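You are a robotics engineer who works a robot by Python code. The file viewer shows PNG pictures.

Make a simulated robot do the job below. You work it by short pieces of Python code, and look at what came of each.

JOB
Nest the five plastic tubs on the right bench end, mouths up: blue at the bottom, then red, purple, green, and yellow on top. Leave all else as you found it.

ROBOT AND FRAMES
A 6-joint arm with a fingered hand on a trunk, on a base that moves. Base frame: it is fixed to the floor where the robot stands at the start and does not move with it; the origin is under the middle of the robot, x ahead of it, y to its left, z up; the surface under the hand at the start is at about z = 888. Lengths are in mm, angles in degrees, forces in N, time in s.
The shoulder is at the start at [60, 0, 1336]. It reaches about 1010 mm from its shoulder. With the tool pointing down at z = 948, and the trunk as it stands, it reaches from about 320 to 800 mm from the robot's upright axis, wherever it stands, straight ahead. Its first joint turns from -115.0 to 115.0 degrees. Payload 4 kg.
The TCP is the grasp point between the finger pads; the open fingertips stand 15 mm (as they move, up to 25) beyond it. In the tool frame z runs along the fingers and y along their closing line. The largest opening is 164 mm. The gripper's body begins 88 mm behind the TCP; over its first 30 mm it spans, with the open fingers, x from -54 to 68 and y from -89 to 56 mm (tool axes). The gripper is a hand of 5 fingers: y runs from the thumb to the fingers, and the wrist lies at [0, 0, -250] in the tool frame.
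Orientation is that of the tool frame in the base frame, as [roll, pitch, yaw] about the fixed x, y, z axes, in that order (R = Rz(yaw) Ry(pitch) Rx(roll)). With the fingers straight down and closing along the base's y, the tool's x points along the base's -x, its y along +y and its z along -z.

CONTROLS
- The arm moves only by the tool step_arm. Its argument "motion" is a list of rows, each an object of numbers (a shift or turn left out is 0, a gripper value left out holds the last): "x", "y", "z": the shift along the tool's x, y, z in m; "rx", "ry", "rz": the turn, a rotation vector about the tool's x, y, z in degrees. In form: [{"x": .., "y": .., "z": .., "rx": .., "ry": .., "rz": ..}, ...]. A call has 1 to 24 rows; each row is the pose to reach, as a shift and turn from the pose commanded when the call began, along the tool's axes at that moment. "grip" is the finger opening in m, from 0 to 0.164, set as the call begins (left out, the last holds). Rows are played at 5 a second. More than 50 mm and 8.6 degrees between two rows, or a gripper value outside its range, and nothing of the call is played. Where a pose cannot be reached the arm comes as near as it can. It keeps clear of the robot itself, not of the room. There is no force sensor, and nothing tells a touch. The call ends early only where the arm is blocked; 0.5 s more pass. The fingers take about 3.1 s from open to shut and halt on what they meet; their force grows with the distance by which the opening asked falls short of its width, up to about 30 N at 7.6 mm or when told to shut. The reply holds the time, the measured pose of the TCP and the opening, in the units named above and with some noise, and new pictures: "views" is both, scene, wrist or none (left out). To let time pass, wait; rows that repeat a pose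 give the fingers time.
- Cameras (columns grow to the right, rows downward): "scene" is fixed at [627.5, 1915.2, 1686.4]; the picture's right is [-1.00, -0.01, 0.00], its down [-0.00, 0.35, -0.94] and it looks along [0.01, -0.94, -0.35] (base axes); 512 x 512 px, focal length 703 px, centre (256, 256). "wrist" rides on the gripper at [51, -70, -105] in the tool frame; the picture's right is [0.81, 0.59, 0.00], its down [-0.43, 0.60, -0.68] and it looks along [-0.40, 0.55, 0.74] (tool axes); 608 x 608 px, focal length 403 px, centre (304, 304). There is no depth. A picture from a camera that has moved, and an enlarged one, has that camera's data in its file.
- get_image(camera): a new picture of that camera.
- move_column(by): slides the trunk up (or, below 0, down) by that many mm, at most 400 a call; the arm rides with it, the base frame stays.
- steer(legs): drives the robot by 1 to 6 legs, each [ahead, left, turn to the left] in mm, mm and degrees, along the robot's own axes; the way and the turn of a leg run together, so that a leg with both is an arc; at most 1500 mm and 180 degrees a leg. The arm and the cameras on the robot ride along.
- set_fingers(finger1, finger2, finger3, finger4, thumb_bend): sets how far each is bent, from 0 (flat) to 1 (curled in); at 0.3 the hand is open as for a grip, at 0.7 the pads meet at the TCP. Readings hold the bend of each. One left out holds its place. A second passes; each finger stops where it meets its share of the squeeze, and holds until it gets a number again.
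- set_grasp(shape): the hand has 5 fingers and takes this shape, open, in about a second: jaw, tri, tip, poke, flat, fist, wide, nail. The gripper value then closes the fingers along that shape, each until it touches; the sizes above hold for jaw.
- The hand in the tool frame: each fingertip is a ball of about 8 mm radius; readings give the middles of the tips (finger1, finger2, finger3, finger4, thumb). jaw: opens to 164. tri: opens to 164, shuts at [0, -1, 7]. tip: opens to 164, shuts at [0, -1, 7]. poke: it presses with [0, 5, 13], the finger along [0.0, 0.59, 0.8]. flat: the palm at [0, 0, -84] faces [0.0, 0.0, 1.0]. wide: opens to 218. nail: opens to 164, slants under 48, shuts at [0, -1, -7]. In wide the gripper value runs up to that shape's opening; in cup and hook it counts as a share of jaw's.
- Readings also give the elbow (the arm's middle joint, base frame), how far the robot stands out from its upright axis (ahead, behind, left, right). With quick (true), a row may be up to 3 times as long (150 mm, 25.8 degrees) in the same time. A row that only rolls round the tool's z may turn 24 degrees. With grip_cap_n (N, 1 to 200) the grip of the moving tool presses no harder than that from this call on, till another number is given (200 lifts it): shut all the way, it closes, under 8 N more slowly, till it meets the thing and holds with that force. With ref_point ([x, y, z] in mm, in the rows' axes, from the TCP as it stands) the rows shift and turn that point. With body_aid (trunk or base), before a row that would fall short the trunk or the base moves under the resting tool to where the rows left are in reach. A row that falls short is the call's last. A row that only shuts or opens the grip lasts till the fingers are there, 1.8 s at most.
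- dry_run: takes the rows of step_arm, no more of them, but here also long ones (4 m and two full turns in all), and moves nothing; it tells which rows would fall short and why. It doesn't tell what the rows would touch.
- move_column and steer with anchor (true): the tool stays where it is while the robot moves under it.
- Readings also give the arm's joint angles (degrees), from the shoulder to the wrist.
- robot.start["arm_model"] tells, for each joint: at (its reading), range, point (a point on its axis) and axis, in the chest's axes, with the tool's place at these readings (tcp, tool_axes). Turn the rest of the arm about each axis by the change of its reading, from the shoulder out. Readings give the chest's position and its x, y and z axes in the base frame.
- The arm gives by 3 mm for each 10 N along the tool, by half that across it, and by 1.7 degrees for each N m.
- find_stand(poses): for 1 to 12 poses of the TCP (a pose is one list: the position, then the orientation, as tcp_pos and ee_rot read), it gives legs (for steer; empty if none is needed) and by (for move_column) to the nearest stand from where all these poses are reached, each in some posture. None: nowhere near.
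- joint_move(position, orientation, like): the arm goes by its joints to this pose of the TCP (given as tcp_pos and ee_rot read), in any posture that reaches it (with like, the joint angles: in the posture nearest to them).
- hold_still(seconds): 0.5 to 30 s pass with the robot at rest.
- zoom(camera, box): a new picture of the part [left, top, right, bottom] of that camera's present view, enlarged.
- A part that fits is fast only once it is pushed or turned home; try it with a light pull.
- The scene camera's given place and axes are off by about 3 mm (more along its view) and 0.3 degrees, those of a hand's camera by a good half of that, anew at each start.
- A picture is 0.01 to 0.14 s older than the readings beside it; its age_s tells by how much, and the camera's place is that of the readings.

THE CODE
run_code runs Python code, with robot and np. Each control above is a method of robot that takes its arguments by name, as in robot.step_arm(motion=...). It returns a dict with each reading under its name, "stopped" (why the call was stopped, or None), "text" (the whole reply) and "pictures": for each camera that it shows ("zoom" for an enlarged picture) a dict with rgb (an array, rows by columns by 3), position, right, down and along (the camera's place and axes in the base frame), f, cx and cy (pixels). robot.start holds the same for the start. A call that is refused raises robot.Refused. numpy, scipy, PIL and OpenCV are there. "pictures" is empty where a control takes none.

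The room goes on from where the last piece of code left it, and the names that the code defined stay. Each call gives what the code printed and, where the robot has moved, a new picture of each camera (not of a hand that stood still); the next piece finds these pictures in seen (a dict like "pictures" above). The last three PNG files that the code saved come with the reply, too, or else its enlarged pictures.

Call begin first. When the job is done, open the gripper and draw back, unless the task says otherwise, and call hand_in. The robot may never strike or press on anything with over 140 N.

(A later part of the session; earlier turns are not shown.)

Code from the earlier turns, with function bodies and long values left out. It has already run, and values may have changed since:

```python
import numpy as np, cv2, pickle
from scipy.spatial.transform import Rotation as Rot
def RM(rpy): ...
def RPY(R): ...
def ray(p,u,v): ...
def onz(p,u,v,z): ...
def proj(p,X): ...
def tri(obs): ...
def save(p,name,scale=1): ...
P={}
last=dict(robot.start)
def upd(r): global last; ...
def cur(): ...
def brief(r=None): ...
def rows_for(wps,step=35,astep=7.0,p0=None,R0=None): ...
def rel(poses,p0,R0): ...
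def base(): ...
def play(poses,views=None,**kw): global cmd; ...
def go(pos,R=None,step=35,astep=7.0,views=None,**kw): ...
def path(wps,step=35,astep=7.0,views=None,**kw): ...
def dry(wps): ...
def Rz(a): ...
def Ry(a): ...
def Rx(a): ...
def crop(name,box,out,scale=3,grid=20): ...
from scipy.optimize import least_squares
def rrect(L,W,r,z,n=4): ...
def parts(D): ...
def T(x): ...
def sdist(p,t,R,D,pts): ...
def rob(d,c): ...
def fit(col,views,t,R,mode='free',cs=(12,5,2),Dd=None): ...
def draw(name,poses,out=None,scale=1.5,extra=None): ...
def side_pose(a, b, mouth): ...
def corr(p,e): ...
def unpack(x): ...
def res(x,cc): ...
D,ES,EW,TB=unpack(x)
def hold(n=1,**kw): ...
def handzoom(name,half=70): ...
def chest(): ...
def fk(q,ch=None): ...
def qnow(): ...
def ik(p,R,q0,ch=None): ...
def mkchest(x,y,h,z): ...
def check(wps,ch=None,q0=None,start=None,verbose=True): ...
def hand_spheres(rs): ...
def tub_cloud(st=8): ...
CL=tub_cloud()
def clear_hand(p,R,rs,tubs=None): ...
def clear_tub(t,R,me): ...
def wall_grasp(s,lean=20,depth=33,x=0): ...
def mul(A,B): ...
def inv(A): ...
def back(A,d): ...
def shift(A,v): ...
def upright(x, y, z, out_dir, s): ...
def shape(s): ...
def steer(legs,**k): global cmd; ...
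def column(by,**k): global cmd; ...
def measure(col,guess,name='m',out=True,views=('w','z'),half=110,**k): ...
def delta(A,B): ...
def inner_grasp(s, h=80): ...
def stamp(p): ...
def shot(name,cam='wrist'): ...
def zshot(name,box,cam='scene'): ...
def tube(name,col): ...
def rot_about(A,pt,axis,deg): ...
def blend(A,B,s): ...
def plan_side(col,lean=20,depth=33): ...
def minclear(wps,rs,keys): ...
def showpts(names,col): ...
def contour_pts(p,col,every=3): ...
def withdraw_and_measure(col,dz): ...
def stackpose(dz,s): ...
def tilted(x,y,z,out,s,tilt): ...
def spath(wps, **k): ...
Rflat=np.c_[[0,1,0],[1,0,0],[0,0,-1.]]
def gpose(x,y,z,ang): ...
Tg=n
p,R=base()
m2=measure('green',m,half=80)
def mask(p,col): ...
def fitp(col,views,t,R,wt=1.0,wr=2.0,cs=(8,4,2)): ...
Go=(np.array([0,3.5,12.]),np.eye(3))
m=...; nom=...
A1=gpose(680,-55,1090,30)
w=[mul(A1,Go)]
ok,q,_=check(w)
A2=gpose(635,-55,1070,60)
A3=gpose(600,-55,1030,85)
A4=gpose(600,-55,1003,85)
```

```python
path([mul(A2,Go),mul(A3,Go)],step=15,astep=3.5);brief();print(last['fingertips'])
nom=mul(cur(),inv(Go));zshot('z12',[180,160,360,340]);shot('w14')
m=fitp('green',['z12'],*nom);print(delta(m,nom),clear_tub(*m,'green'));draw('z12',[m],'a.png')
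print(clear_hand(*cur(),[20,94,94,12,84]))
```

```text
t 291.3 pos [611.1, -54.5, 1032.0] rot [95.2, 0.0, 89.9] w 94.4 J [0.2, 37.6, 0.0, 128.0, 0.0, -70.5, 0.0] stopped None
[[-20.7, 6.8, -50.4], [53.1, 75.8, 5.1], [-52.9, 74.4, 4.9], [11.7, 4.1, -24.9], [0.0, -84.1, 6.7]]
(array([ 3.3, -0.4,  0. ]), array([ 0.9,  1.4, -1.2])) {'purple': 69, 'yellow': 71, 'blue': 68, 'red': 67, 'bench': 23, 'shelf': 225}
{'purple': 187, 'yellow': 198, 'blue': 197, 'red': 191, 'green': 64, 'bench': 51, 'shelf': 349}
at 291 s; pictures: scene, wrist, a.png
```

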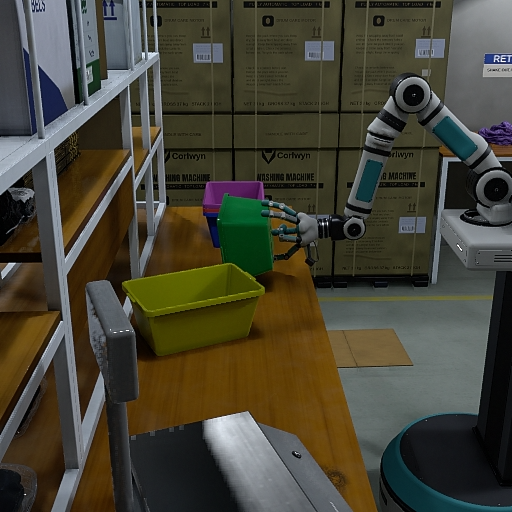

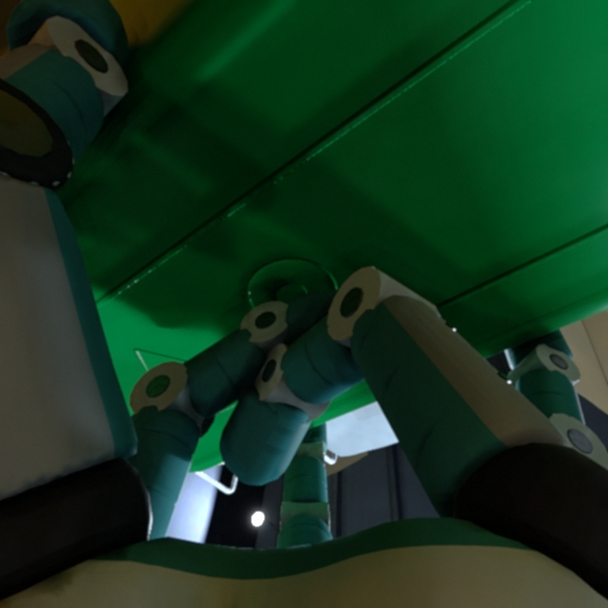

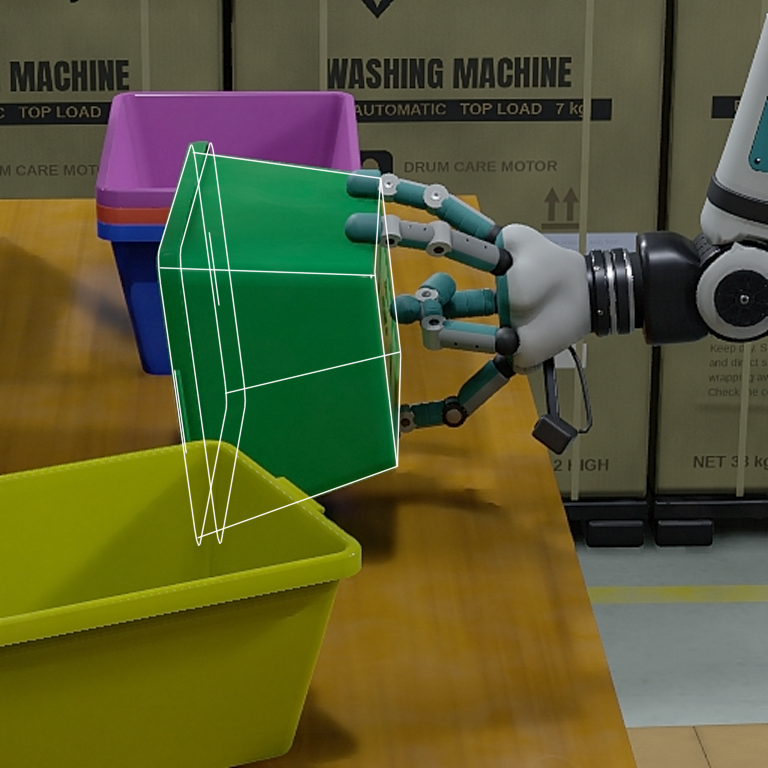

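```python
Gg=mul(inv(m),cur())
tool=mul(gpose(600,-55,1000,89),Go)
tb=mul(tool,inv(Gg));X=CL@tb[1].T+tb[0];dz=888.0-X[:,2].min();print(dz,np.sort(X[:,2])[[0,30]])
tool=shift(tool,[0,0,dz]);print(tool[0],clear_hand(*tool,[20,94,94,12,84]))
ok,_,_=check([tool])
if ok:
    spath([shift(tool,[0,0,12]),tool],step=6,astep=2);brief();print(last['fingertips'])
    zshot('z13',[200,180,340,320])
```

```text
-2.5975033982157356 [890.6 892.2]
[ 612.1  -55.  1000.7] {'purple': 180, 'yellow': 190, 'blue': 186, 'red': 183, 'green': 60, 'bench': 19, 'shelf': 354}
0 [ 612.1  -55.  1000.7] q [  0.2  46.3 124.5  -0.2 -79.8   0.1] err 0.0 dq 9 margin 1 wrist [ 362.1  -54.9 1005.1]
t 292.8 pos [611.2, -54.9, 1002.8] rot [90.8, 0.2, 89.9] w 94.4 J [0.3, 46.1, 0.0, 124.8, -0.2, -80.2, 0.0] stopped None
[[-20.7, 6.8, -50.4], [53.1, 75.8, 5.1], [-52.9, 74.4, 4.9], [11.7, 4.1, -24.9], [0.0, -84.1, 6.7]]
at 293 s; pictures: scene, wrist, 280_zoom.png
```

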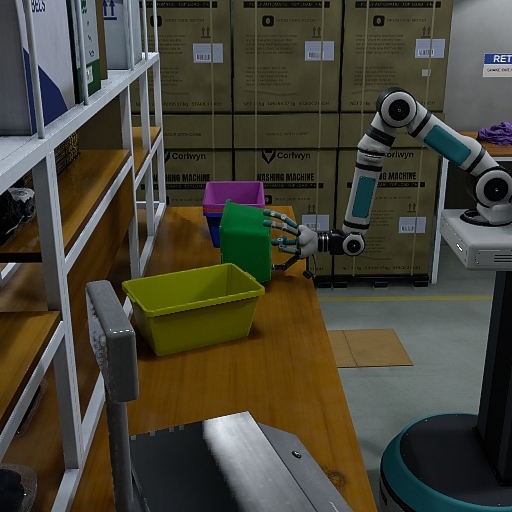

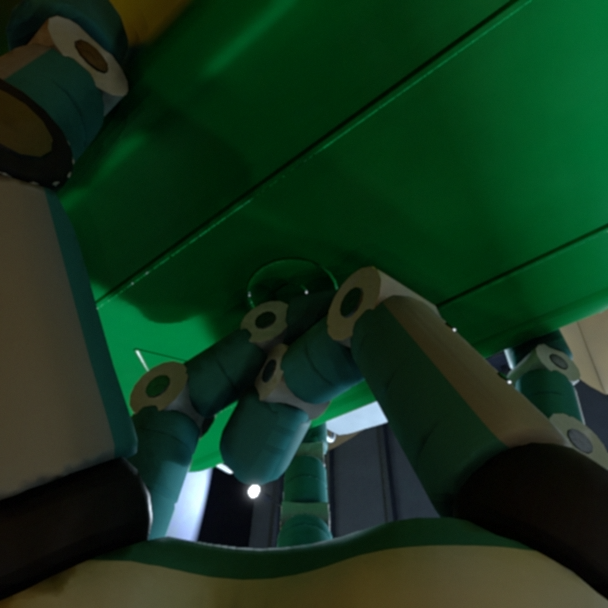

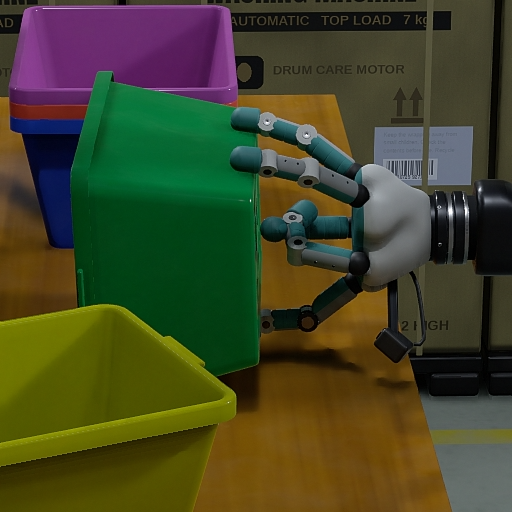

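```python
ims=[]
p,R=base();go(p+[0,0,-2],R,step=5)
upd(robot.set_fingers(finger2=0.1,finger3=0.1));print(last['bend'],last['fingertips'])
ims.append(zshot('z13',[200,180,340,320])['rgb'])
upd(robot.set_fingers(thumb_bend=0.26));upd(robot.hold_still(seconds=0.7));print(last['bend'],last['fingertips']);brief()
ims.append(zshot('z14',[200,180,340,320])['rgb'])
save(np.hstack(ims),'a.png')
p,R=cur();print(np.array(last['fingertips'])@R.T+p)
```

```text
[1.0, 0.13, 0.14, 0.87, 0.36] [[-20.7, 6.8, -50.4], [64.1, 91.1, -6.3], [-63.6, 89.7, -6.1], [10.5, 4.1, -24.1], [-0.2, -85.6, 5.8]]
[1.0, 0.11, 0.13, 0.87, 0.27] [[-20.7, 6.8, -50.4], [66.3, 92.2, -8.1], [-64.4, 89.5, -7.2], [10.5, 4.1, -24.1], [-0.6, -102.7, 1.2]]
t 296.9 pos [612.4, -55.0, 999.8] rot [90.9, 0.3, 89.8] w 107.9 J [0.3, 46.3, 0.0, 124.7, -0.1, -80.0, 0.0] stopped None
[[ 562.   -75.5 1007.5]
 [ 606.    11.8 1091.8]
 [ 606.4 -118.9 1089.7]
 [ 588.4  -44.4 1004.2]
 [ 612.   -56.1  897.1]]
at 297 s; pictures: scene, wrist, a.png
```

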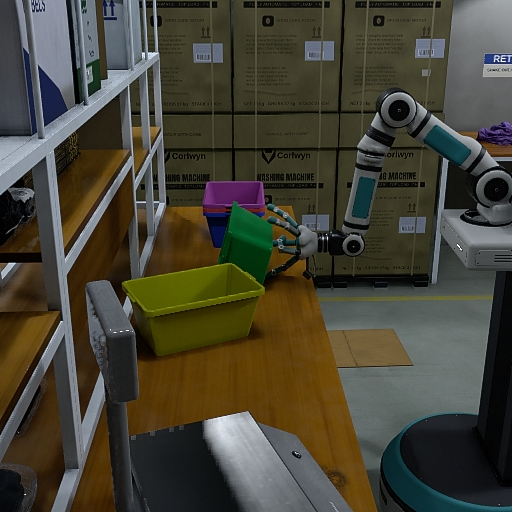

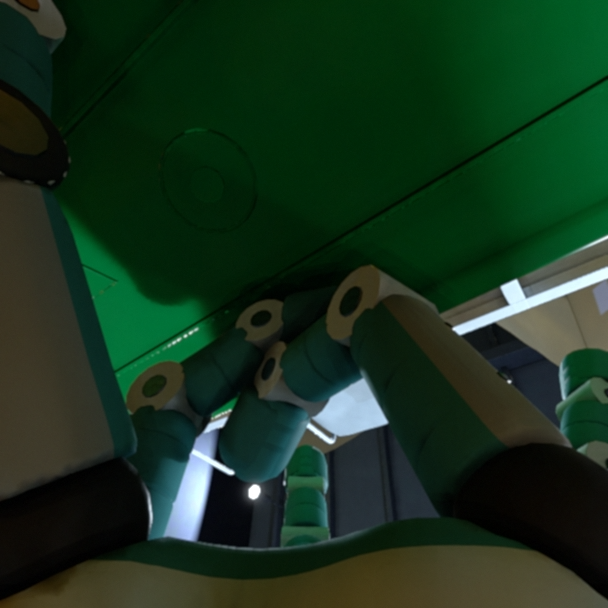

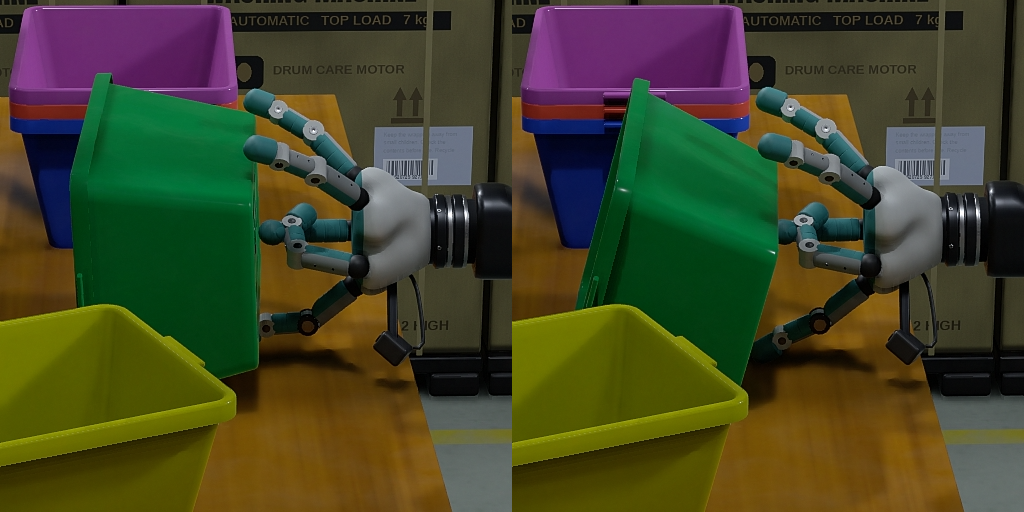

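```python
def tl(x,y,z,ang): return np.array([x,y,z],float),Ry(-ang)@Rflat
w=[tl(590,-55,1008,86),tl(555,-55,1035,78),tl(545,-55,1100,65)]
TB['green']=(np.array([607,-55,955.5]),Ry(-105)@Rflat)
print(minclear([base()]+w,[20,112,112,12,103],['green','bench']))
ok,_,_=check(w)
if ok:
    path(w,step=12,astep=4);brief()
    zshot('z15',[170,170,340,340]);shot('w15')
    m=fit('green',['z15','w15'],*TB['green'],mode='flat');draw('z15',[m],'a.png');draw('w15',[m],'b.png',1)
```

```text
{'green': -8, 'bench': 0}
0 [ 590.  -55. 1008.] q [  0.2  41.9 129.3  -0.1 -77.2   0.1] err 0.0 dq 5 margin 4 wrist [ 340.6  -54.9 1025.5]
1 [ 555.  -55. 1035.] q [  0.3  29.1 137.8  -0.2 -64.9   0.1] err 0.0 dq 13 margin 9 wrist [ 310.5  -54.9 1087. ]
2 [ 545.  -55. 1100.] q [  0.3   8.8 138.6  -0.4 -32.4   0.3] err 0.0 dq 17 margin 8 wrist [ 318.4  -54.9 1205.7]
t 300.1 pos [543.4, -54.2, 1101.1] rot [115.1, 0.1, 89.9] w 106.3 J [0.2, 8.1, 0.0, 139.1, 0.0, -32.1, 0.0] stopped None
green t [615.  -57.2 955.5] rpy [75.   0.  89.2] inl 0.43 out 0.00
at 300 s; pictures: scene, wrist, a.png, b.png
```

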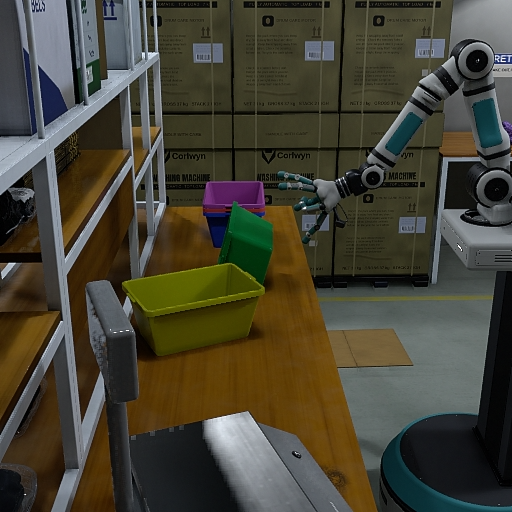

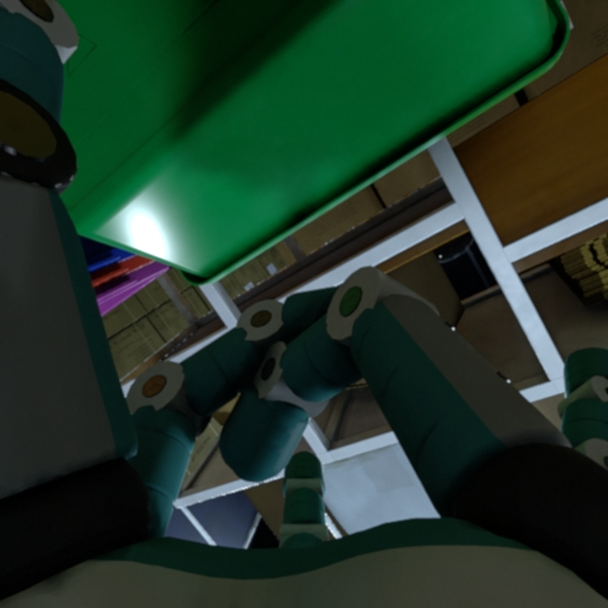

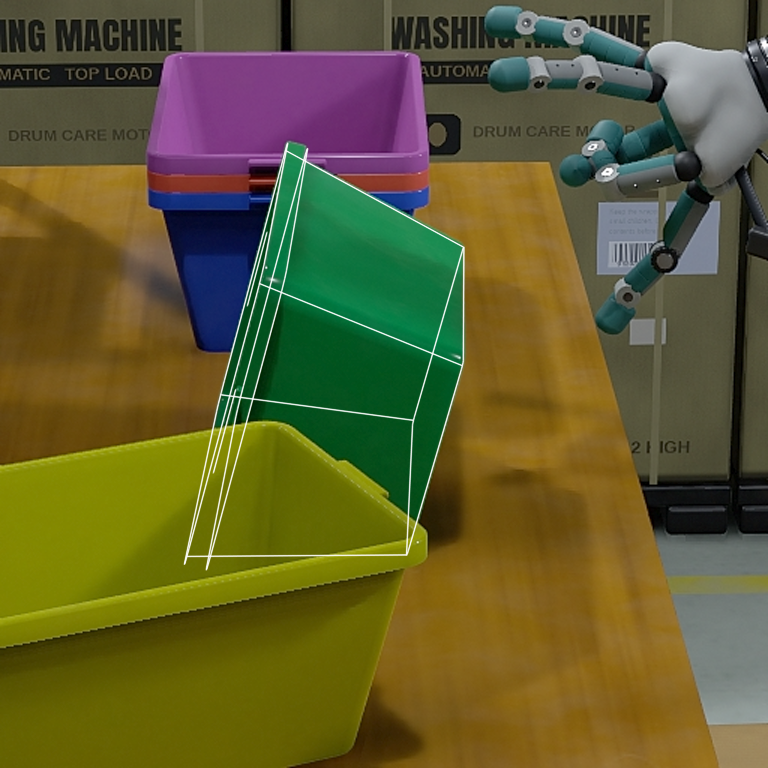

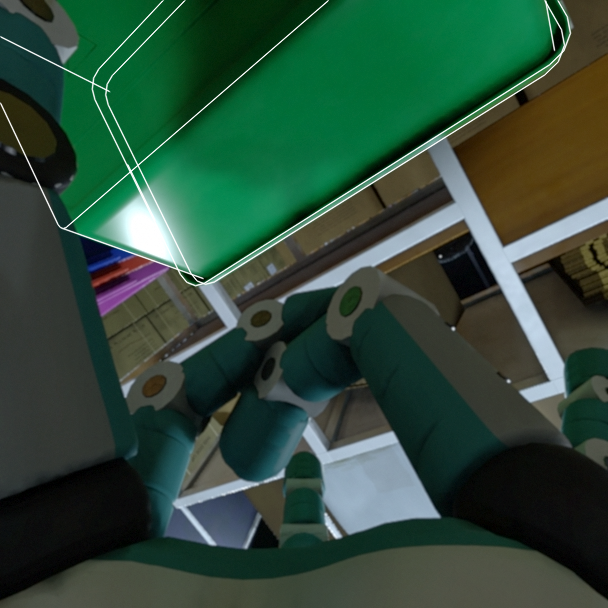

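```python
TB['green']=m
column(200);brief()
for i in range(3): upd(robot.set_fingers(finger4=0.2))
for i in range(3): upd(robot.set_fingers(finger1=0.2))
print(last['bend'])
shape('wide')
w=[tl(520,-55,1290,0)]
ok,_,_=check(w)
if ok:
    path(w,step=20,astep=4);brief()
    column(75);brief()
s,G,gp,piv,ax=plan_side('green',28,31);print(s,gp[0],gp[1][:,2])
T0=TB['green'];T1=shift(rot_about(T0,piv,ax,12),[0,0,2])
for x in (125,135):
    check([shift(gp,[20,0,110]),shift(gp,[27,0,30]),gp,mul(T1,G)],mkchest(x,-55,0,1456),q0=[0,30,90,0,60,0],start=tl(700,-55,1300,0))
```

```text
chest [-82.8, -52.8, 1380.0] None
t 303.1 pos [544.3, -53.4, 1301.3] rot [115.1, 0.1, 89.9] w 106.3 J [0.1, 7.8, 0.0, 139.0, 0.1, -31.7, -0.1] stopped None
[0.57, 0.1, 0.1, 0.2, 0.21]
0 [ 520.  -55. 1290.] q [ 0.4 22.1 95.6  0.1 62.4 -0.3] err 0.0 dq 16 margin 12 wrist [ 520.1  -54.9 1540. ]
t 315.9 pos [520.8, -54.5, 1289.8] rot [179.9, -0.3, 90.0] w 216.6 J [0.4, 21.3, 0.0, 96.4, 0.4, 62.2, -0.4] stopped None
chest [-81.4, -53.7, 1455.8] None
t 317.3 pos [519.1, -54.8, 1364.8] rot [180.0, -0.1, 89.9] w 216.6 J [0.3, 21.5, 0.0, 96.5, 0.1, 62.0, -0.3] stopped None
1 [ 696.9  -58.3 1072.9] [-0.6  0.  -0.8]
0 [ 716.9  -58.3 1182.9] q [ 0.5 56.3 73.8  0.2 81.   0.2] err 28.7 dq 11 margin 0 wrist [ 832.5  -60.  1390.2]
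1 [ 723.9  -58.3 1102.9] q [ 0.5 68.2 63.8  0.2 81.   0.2] err 21.7 dq 6 margin 0 wrist [ 851.5  -60.1 1310.2]
2 [ 696.9  -58.3 1072.9] q [ 0.5 71.1 63.9  0.2 80.7  0.2] err 0.0 dq 3 margin 0 wrist [ 842.8  -60.3 1275.9]
3 [ 657.4  -57.7 1084.3] q [ 0.4 55.7 89.8  0.2 58.3  0.2] err 0.0 dq 14 margin 12 wrist [ 757.9  -59.1 1313.2]
0 [ 716.9  -58.3 1182.9] q [ 0.5 55.6 75.3  0.2 81.   0.2] err 24.1 dq 10 margin 0 wrist [ 837.5  -60.  1389.5]
1 [ 723.9  -58.3 1102.9] q [ 0.5 67.7 65.2  0.2 81.   0.2] err 16.8 dq 6 margin 0 wrist [ 857.1  -60.2 1308.9]
2 [ 696.9  -58.3 1072.9] q [ 0.5 69.6 67.2  0.2 79.   0.2] err 0.0 dq 2 margin 2 wrist [ 842.8  -60.3 1275.9]
3 [ 657.4  -57.7 1084.3] q [ 0.4 54.6 92.1  0.2 57.1  0.2] err 0.0 dq 13 margin 13 wrist [ 757.9  -59.1 1313.2]
at 317 s; pictures: scene, wrist
```

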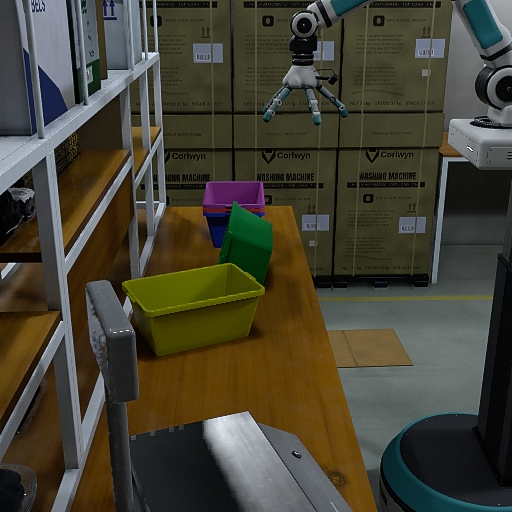

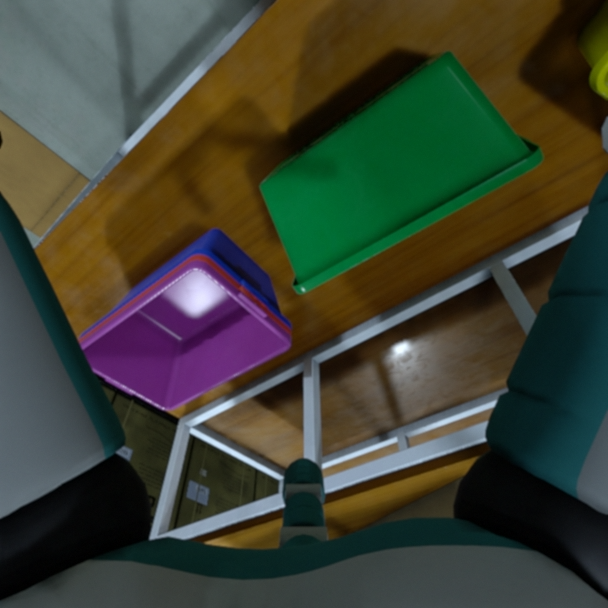

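```python
shot('w16')
steer([[217,0,0]]);brief()
go([690,-55,1290],Rflat);shot('w17');zshot('z15',[170,170,340,340])
m=fit('green',['z15','w16','w17'],*TB['green'],mode='flat',cs=(5,2));print(delta(m,TB['green']));TB['green']=m
s,G,gp,piv,ax=plan_side('green',29,31)
g2=mul(m,wall_grasp(s,36,31));g3=mul(m,wall_grasp(s,46,31))
w=[shift(g3,[20,0,110]),shift(g2,[24,0,30]),gp]
rs=[112,36,36,112,36]
print(minclear([base()]+w,rs,['green','shelf','yellow','purple']))
ok,_,_=check(w);draw('w17',[m],'a.png',1);
```

```text
base [132.8, -48.8, 0.0] chest [131.9, -53.0, 1456.3] None
t 319.8 pos [733.4, -52.3, 1362.9] rot [180.0, -0.1, 90.0] w 216.6 J [0.3, 21.6, 0.0, 96.4, 0.1, 62.0, -0.3] stopped None
green t [613.5 -55.7 955.5] rpy [75.  -0.  89.7] inl 0.61 out 0.00
(array([-1.5,  1.4,  0. ]), array([0. , 0. , 0.4]))
{'green': 8, 'shelf': 85, 'yellow': 137, 'purple': 128}
0 [ 713.4  -56.2 1183.9] q [ 0.6 46.  87.8  0.1 63.8 -0. ] err 0.0 dq 13 margin 17 wrist [ 789.5  -56.6 1422.1]
1 [ 718.6  -56.2 1103.4] q [ 0.6 62.9 72.2  0.1 72.6 -0. ] err 0.0 dq 9 margin 8 wrist [ 834.8  -56.8 1324.8]
2 [ 695.3  -56.2 1073. ] q [ 0.6 69.  68.   0.1 77.7 -0. ] err 0.0 dq 6 margin 3 wrist [ 837.7  -57.  1278.5]
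at 321 s; pictures: scene, wrist, a.png
```

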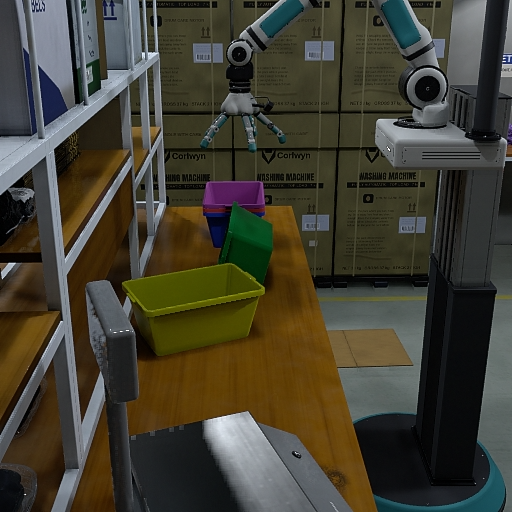

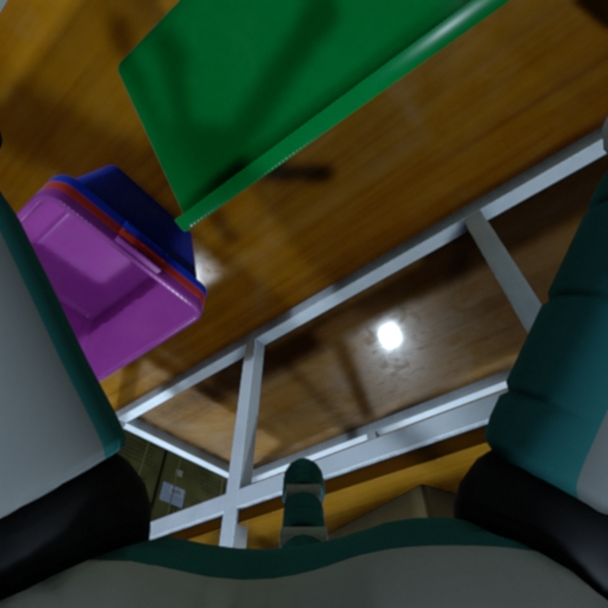

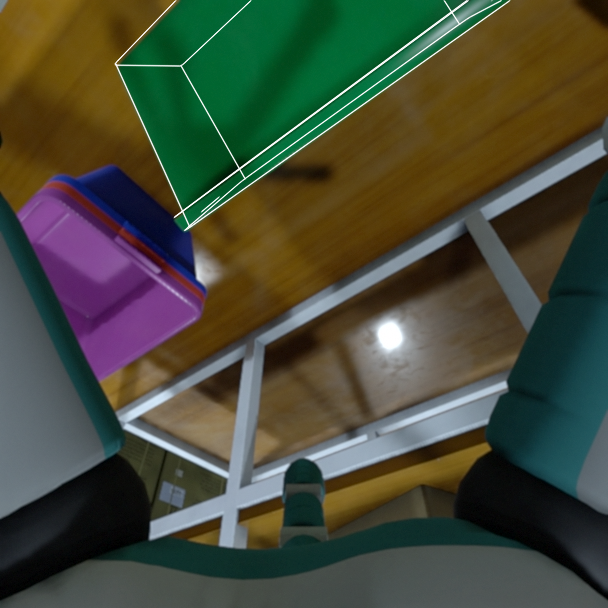

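```python
shape('tri')
go(*w[0],grip=0.056);hold(4);print(last['fingertips'])
spath(w[1:2],step=15,astep=4);spath([gp],step=8,astep=3);brief()
zshot('z7',[170,150,330,310]);a=draw('z7',[TB['green']],None,1.3)
hold(10,grip=0.0,grip_cap_n=14);brief();print(last['fingertips'])
G2=wall_grasp(s,24,31)
T0=TB['green'];T1=shift(rot_about(T0,piv,ax,12),[0,0,2])
path([mul(T1,G2),mul(shift(T1,[0,0,40]),G2)],step=8,astep=2);brief();print(last['fingertips'])
nom=mul(cur(),inv(G2));zshot('z12',[170,150,330,310]);shot('w14')
m=fitp('green',['z12','w14'],*nom);Gb=mul(inv(m),cur());print(delta(m,nom),Gb[0],Gb[1][:,2],Gb[1][:,0])
save(np.hstack([a,draw('z12',[m],None,1.3)]),'a.png')
```

```text
[[110.9, -35.8, -10.0], [18.9, 27.2, 5.9], [-19.1, 27.1, 5.2], [-108.3, -34.9, -6.5], [0.0, -33.9, 5.5]]
t 328.0 pos [694.8, -55.7, 1072.7] rot [-145.4, 0.4, 89.6] w 55.5 J [0.6, 68.0, 0.0, 69.5, -0.2, 77.0, 0.1] stopped None
t 332.0 pos [694.6, -55.7, 1073.1] rot [-145.0, 0.3, 89.6] w 0.0 J [0.6, 68.3, 0.0, 69.0, -0.2, 77.6, 0.2] stopped None
[[88.9, -29.2, 5.6], [4.7, 5.7, 7.3], [-7.4, 7.9, 6.7], [-92.7, -30.2, 4.3], [0.1, -8.7, 7.1]]
t 334.4 pos [656.9, -57.6, 1124.9] rot [-151.9, 0.1, 89.6] w 0.0 J [0.7, 52.1, 0.0, 90.0, -0.2, 65.8, 0.1] stopped None
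[[88.9, -29.2, 5.6], [4.9, 5.2, 8.4], [-6.8, 6.3, 6.4], [-89.9, -29.5, 5.2], [0.1, -8.7, 7.1]]
(array([16.9,  2. , -1.2]), array([ 0.6, -4.9,  2.7])) [ -2.9  92.  103.4] [ 0.  -0.5 -0.9] [ 1. -0.  0.]
at 334 s; pictures: scene, wrist, a.png
```

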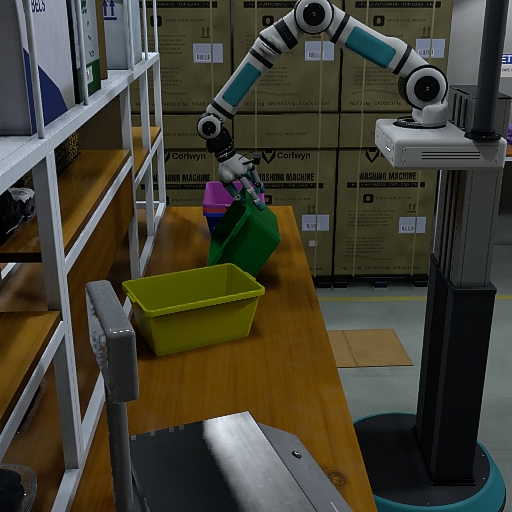

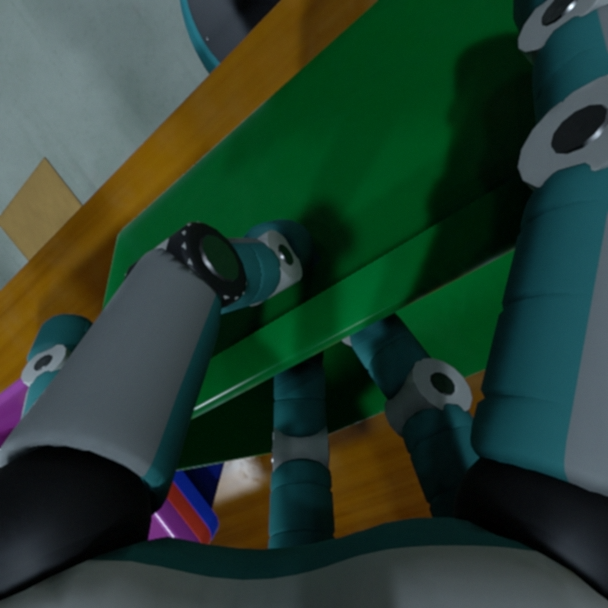

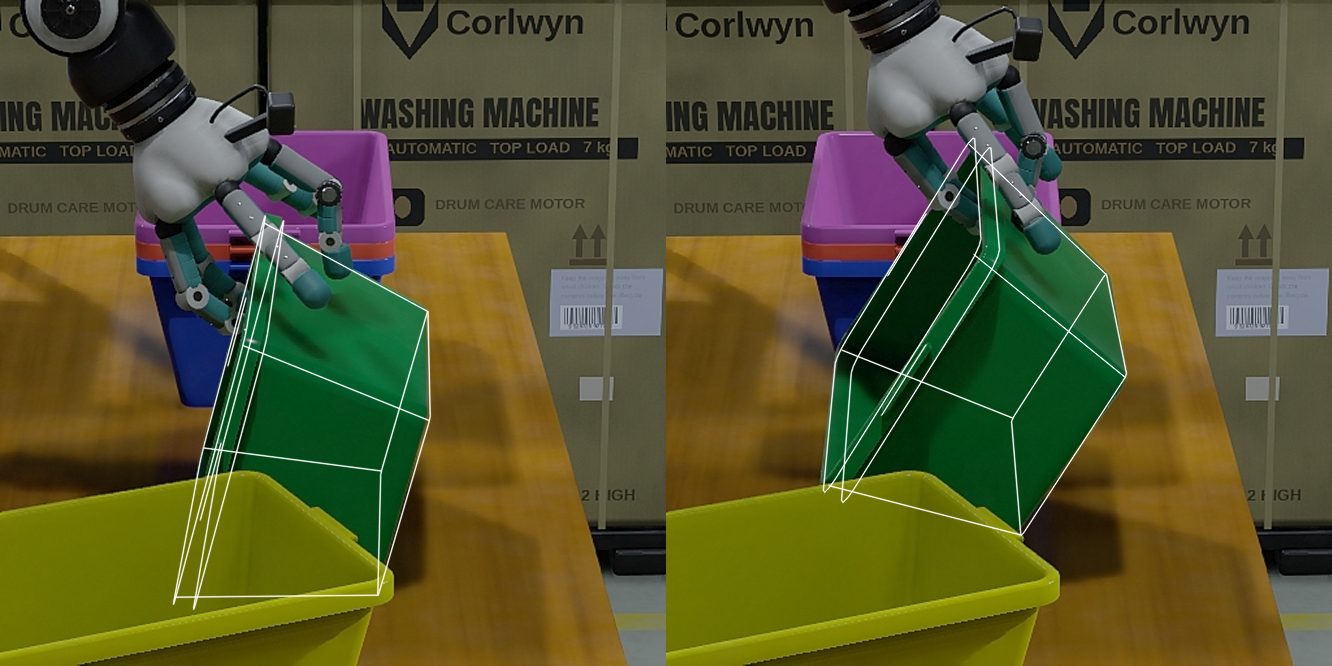

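```python
G3=wall_grasp(s,27,31)
T3=m;T5=stackpose(205,s)
T3b=(np.array([630,-70,1110.]),blend(T3,T5,0.2)[1])
T4=(np.array([680,-230,1140.]),blend(T3,T5,0.55)[1])
for A in (blend(T3,T3b,.5),T3b,blend(T3b,T4,.5),T4,blend(T4,T5,.5),T5):print(A[0],clear_tub(*A,'green'))
w=[mul(T3b,Gb),mul(T4,G3),mul(T5,G3)]
ok,_,_=check(w)
if ok:
    path(w,step=20,astep=3.5);brief();print(last['fingertips'])
    m=measure('green',T5,half=85);Gb=mul(inv(m),cur());print(delta(m,T5),Gb[0],Gb[1][:,2],Gb[1][:,0],clear_tub(*m,'green'))
    showpts(['mw','mz'],'green')
```

```text
[ 623.4  -62.7 1051.2] {'purple': 82, 'yellow': 96, 'blue': 90, 'red': 85, 'bench': 109, 'shelf': 189}
[ 630.  -70. 1110.] {'purple': 100, 'yellow': 126, 'blue': 110, 'red': 104, 'bench': 172, 'shelf': 184}
[ 655. -150. 1125.] {'purple': 44, 'yellow': 209, 'blue': 69, 'red': 56, 'bench': 196, 'shelf': 168}
[ 680. -230. 1140.] {'purple': 60, 'yellow': 293, 'blue': 87, 'red': 72, 'bench': 222, 'shelf': 158}
[ 702.4 -337.9 1116.5] {'purple': 51, 'yellow': 397, 'blue': 78, 'red': 64, 'bench': 213, 'shelf': 161}
[ 724.8 -445.8 1093. ] {'purple': 50, 'yellow': 498, 'blue': 74, 'red': 61, 'bench': 205, 'shelf': 171}
0 [ 642.4  -73.  1247.8] q [  2.8  29.5 105.1  -0.2  61.8  -1.9] err 0.0 dq 8 margin 18 wrist [ 713.2  -75.1 1487.6]
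1 [ 646.  -231.4 1279. ] q [ 24.5  15.5 120.1   9.8  33.9 -33.9] err 0.0 dq 15 margin 27 wrist [ 594.1 -233.6 1523.6]
2 [ 632.7 -448.6 1202.5] q [  54.7   36.5  110.6   75.2   32.2 -122.1] err 0.0 dq 27 margin 26 wrist [ 477.8 -453.1 1398.7]
t 341.4 pos [632.8, -450.6, 1203.3] rot [141.6, -0.2, 92.0] w 0.0 J [54.7, 36.0, 0.0, 110.9, 74.8, 32.4, -121.8] stopped None
[[88.9, -29.2, 5.6], [4.9, 5.2, 8.4], [-5.9, 5.5, 6.7], [-89.9, -29.5, 5.2], [-0.5, -9.2, 6.8]]
green t [ 724.3 -443.4 1091.7] rpy [ 0.6  1.5 95.6] inl 0.69 out 0.00
(array([-0.5,  2.4, -1.3]), array([-1.6,  0.5,  3.8])) [ -1.2  92.9 110.6] [-0.  -0.6 -0.8] [ 1.  -0.1  0. ] {'purple': 42, 'yellow': 489, 'blue': 68, 'red': 54, 'bench': 200, 'shelf': 166}
at 341 s; pictures: scene, wrist, a.png, b.png
```

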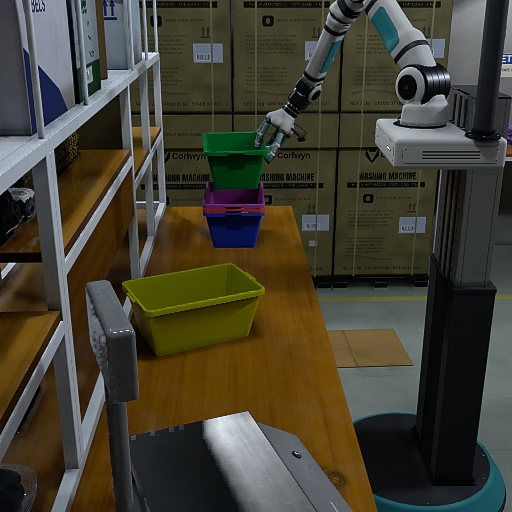

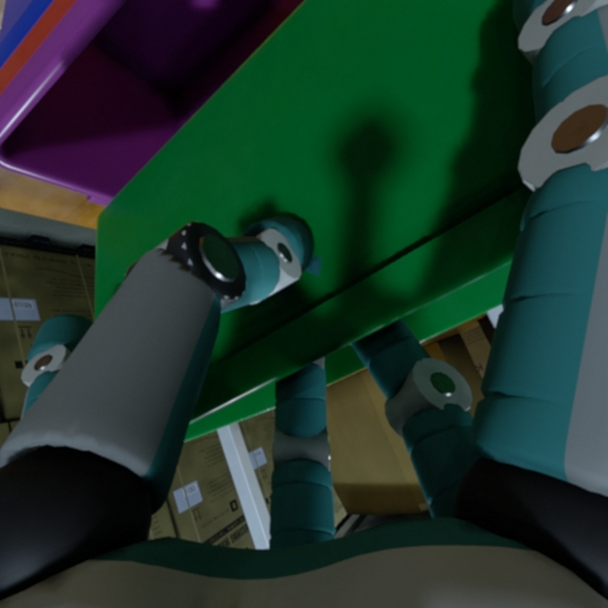

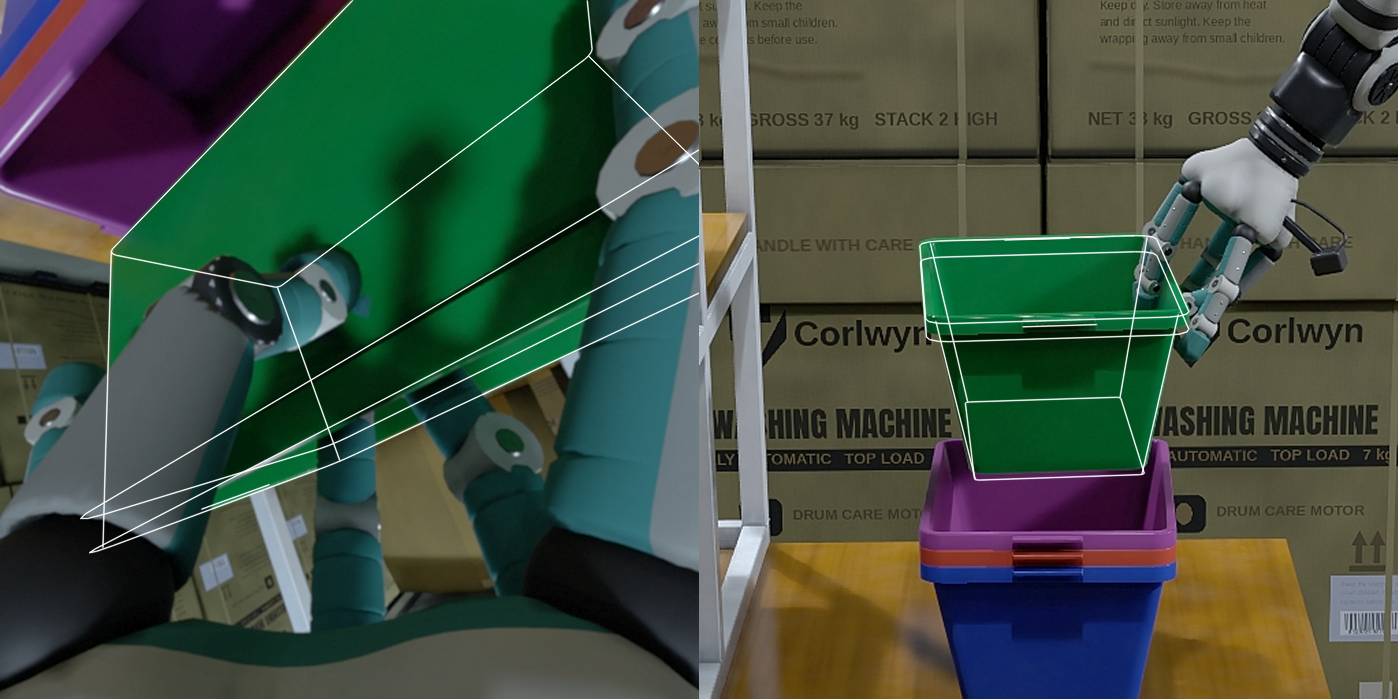

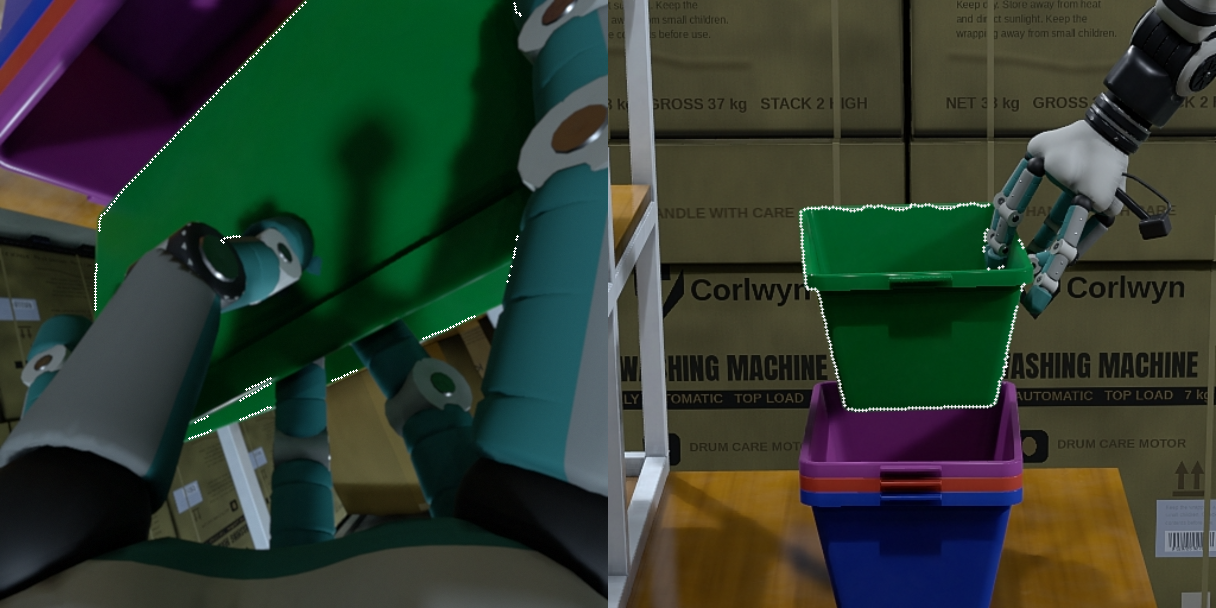

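```python
def insert(top,Gb,s):
    spath([mul(stackpose(top+155,s),Gb),mul(stackpose(top+105,s),Gb)],step=12,astep=2);brief()
    upd(robot.set_fingers(finger1=0.0,finger4=0.0));hold(3)
    print(np.array(last['fingertips'])@Gb[1].T+Gb[0])
    zshot('z8',[190,130,310,250]);a=P['z8']['rgb']
    spath([mul(stackpose(top+57,s),Gb)],step=8);brief();print(delta(mul(cur(),inv(Gb)),stackpose(top,s)))
    zshot('z9',[190,130,310,250]);save(np.hstack([a,P['z9']['rgb']]),'a.png')
insert(28,Gb,s)
```

```text
t 343.4 pos [631.5, -449.2, 1133.4] rot [141.0, -1.4, 88.2] w 0.0 J [54.5, 45.2, 0.0, 109.8, 90.8, 30.6, -135.7] stopped None
[[ 111.3  122.4   99.1]
 [   4.7   81.8  107.3]
 [  -9.2   83.3  109.8]
 [-110.4  134.8   92.7]
 [  -1.2   95.8   99.6]]
t 347.1 pos [632.2, -450.2, 1082.1] rot [141.1, -2.0, 88.1] w 101.2 J [54.5, 52.6, 0.0, 106.1, 96.1, 31.0, -141.8] stopped None
(array([ 0.3, -0. , 55.5]), array([ 0.2, -0. , -0.1]))
at 347 s; pictures: scene, wrist, a.png
```

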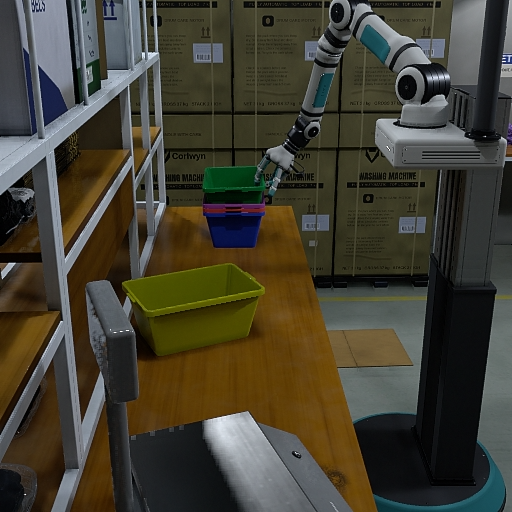

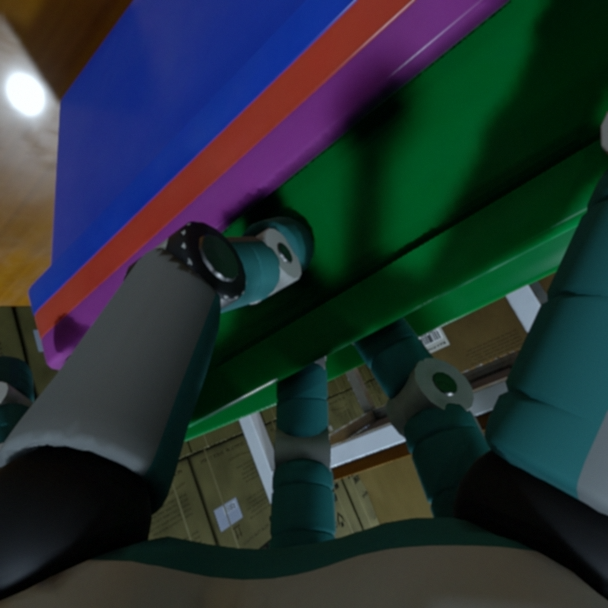

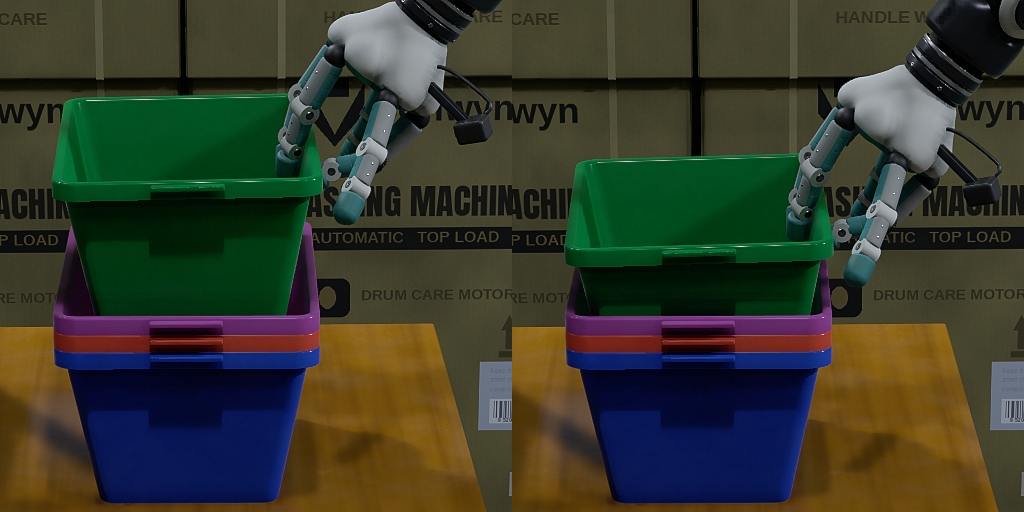

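```python
hold(8,grip=0.055);brief();print(last['fingertips'])
zshot('z9',[190,130,310,250]);save(P['z9'],'b.png')
m=withdraw_and_measure('green',42)
for i,c in enumerate(('blue','red','purple')): TB[c]=(np.r_[m[0][:2],888+14*i],m[1])
```

```text
t 350.4 pos [632.3, -450.2, 1082.0] rot [141.2, -2.0, 88.0] w 54.7 J [54.5, 52.7, 0.0, 105.9, 95.9, 30.9, -141.5] stopped None
[[111.4, -36.5, -9.4], [21.5, 29.4, 7.5], [-21.3, 27.7, 6.1], [-113.0, -35.8, -11.3], [-0.2, -36.1, 7.4]]
t 352.6 pos [584.3, -446.3, 1200.4] rot [141.3, -1.8, 88.1] w 54.7 J [59.1, 33.5, 0.0, 117.3, 79.4, 33.2, -127.0] stopped None
t 355.8 pos [640.9, -446.8, 1269.9] rot [-179.8, 0.2, 126.1] w 217.2 J [41.4, 36.3, 0.0, 88.1, -0.2, 55.5, -77.1] stopped None
green t [ 726.8 -446.8  929. ] rpy [ 0.   0.  91.6] inl 0.57 out 0.00
at 356 s; pictures: scene, wrist, b.png, a.png
```

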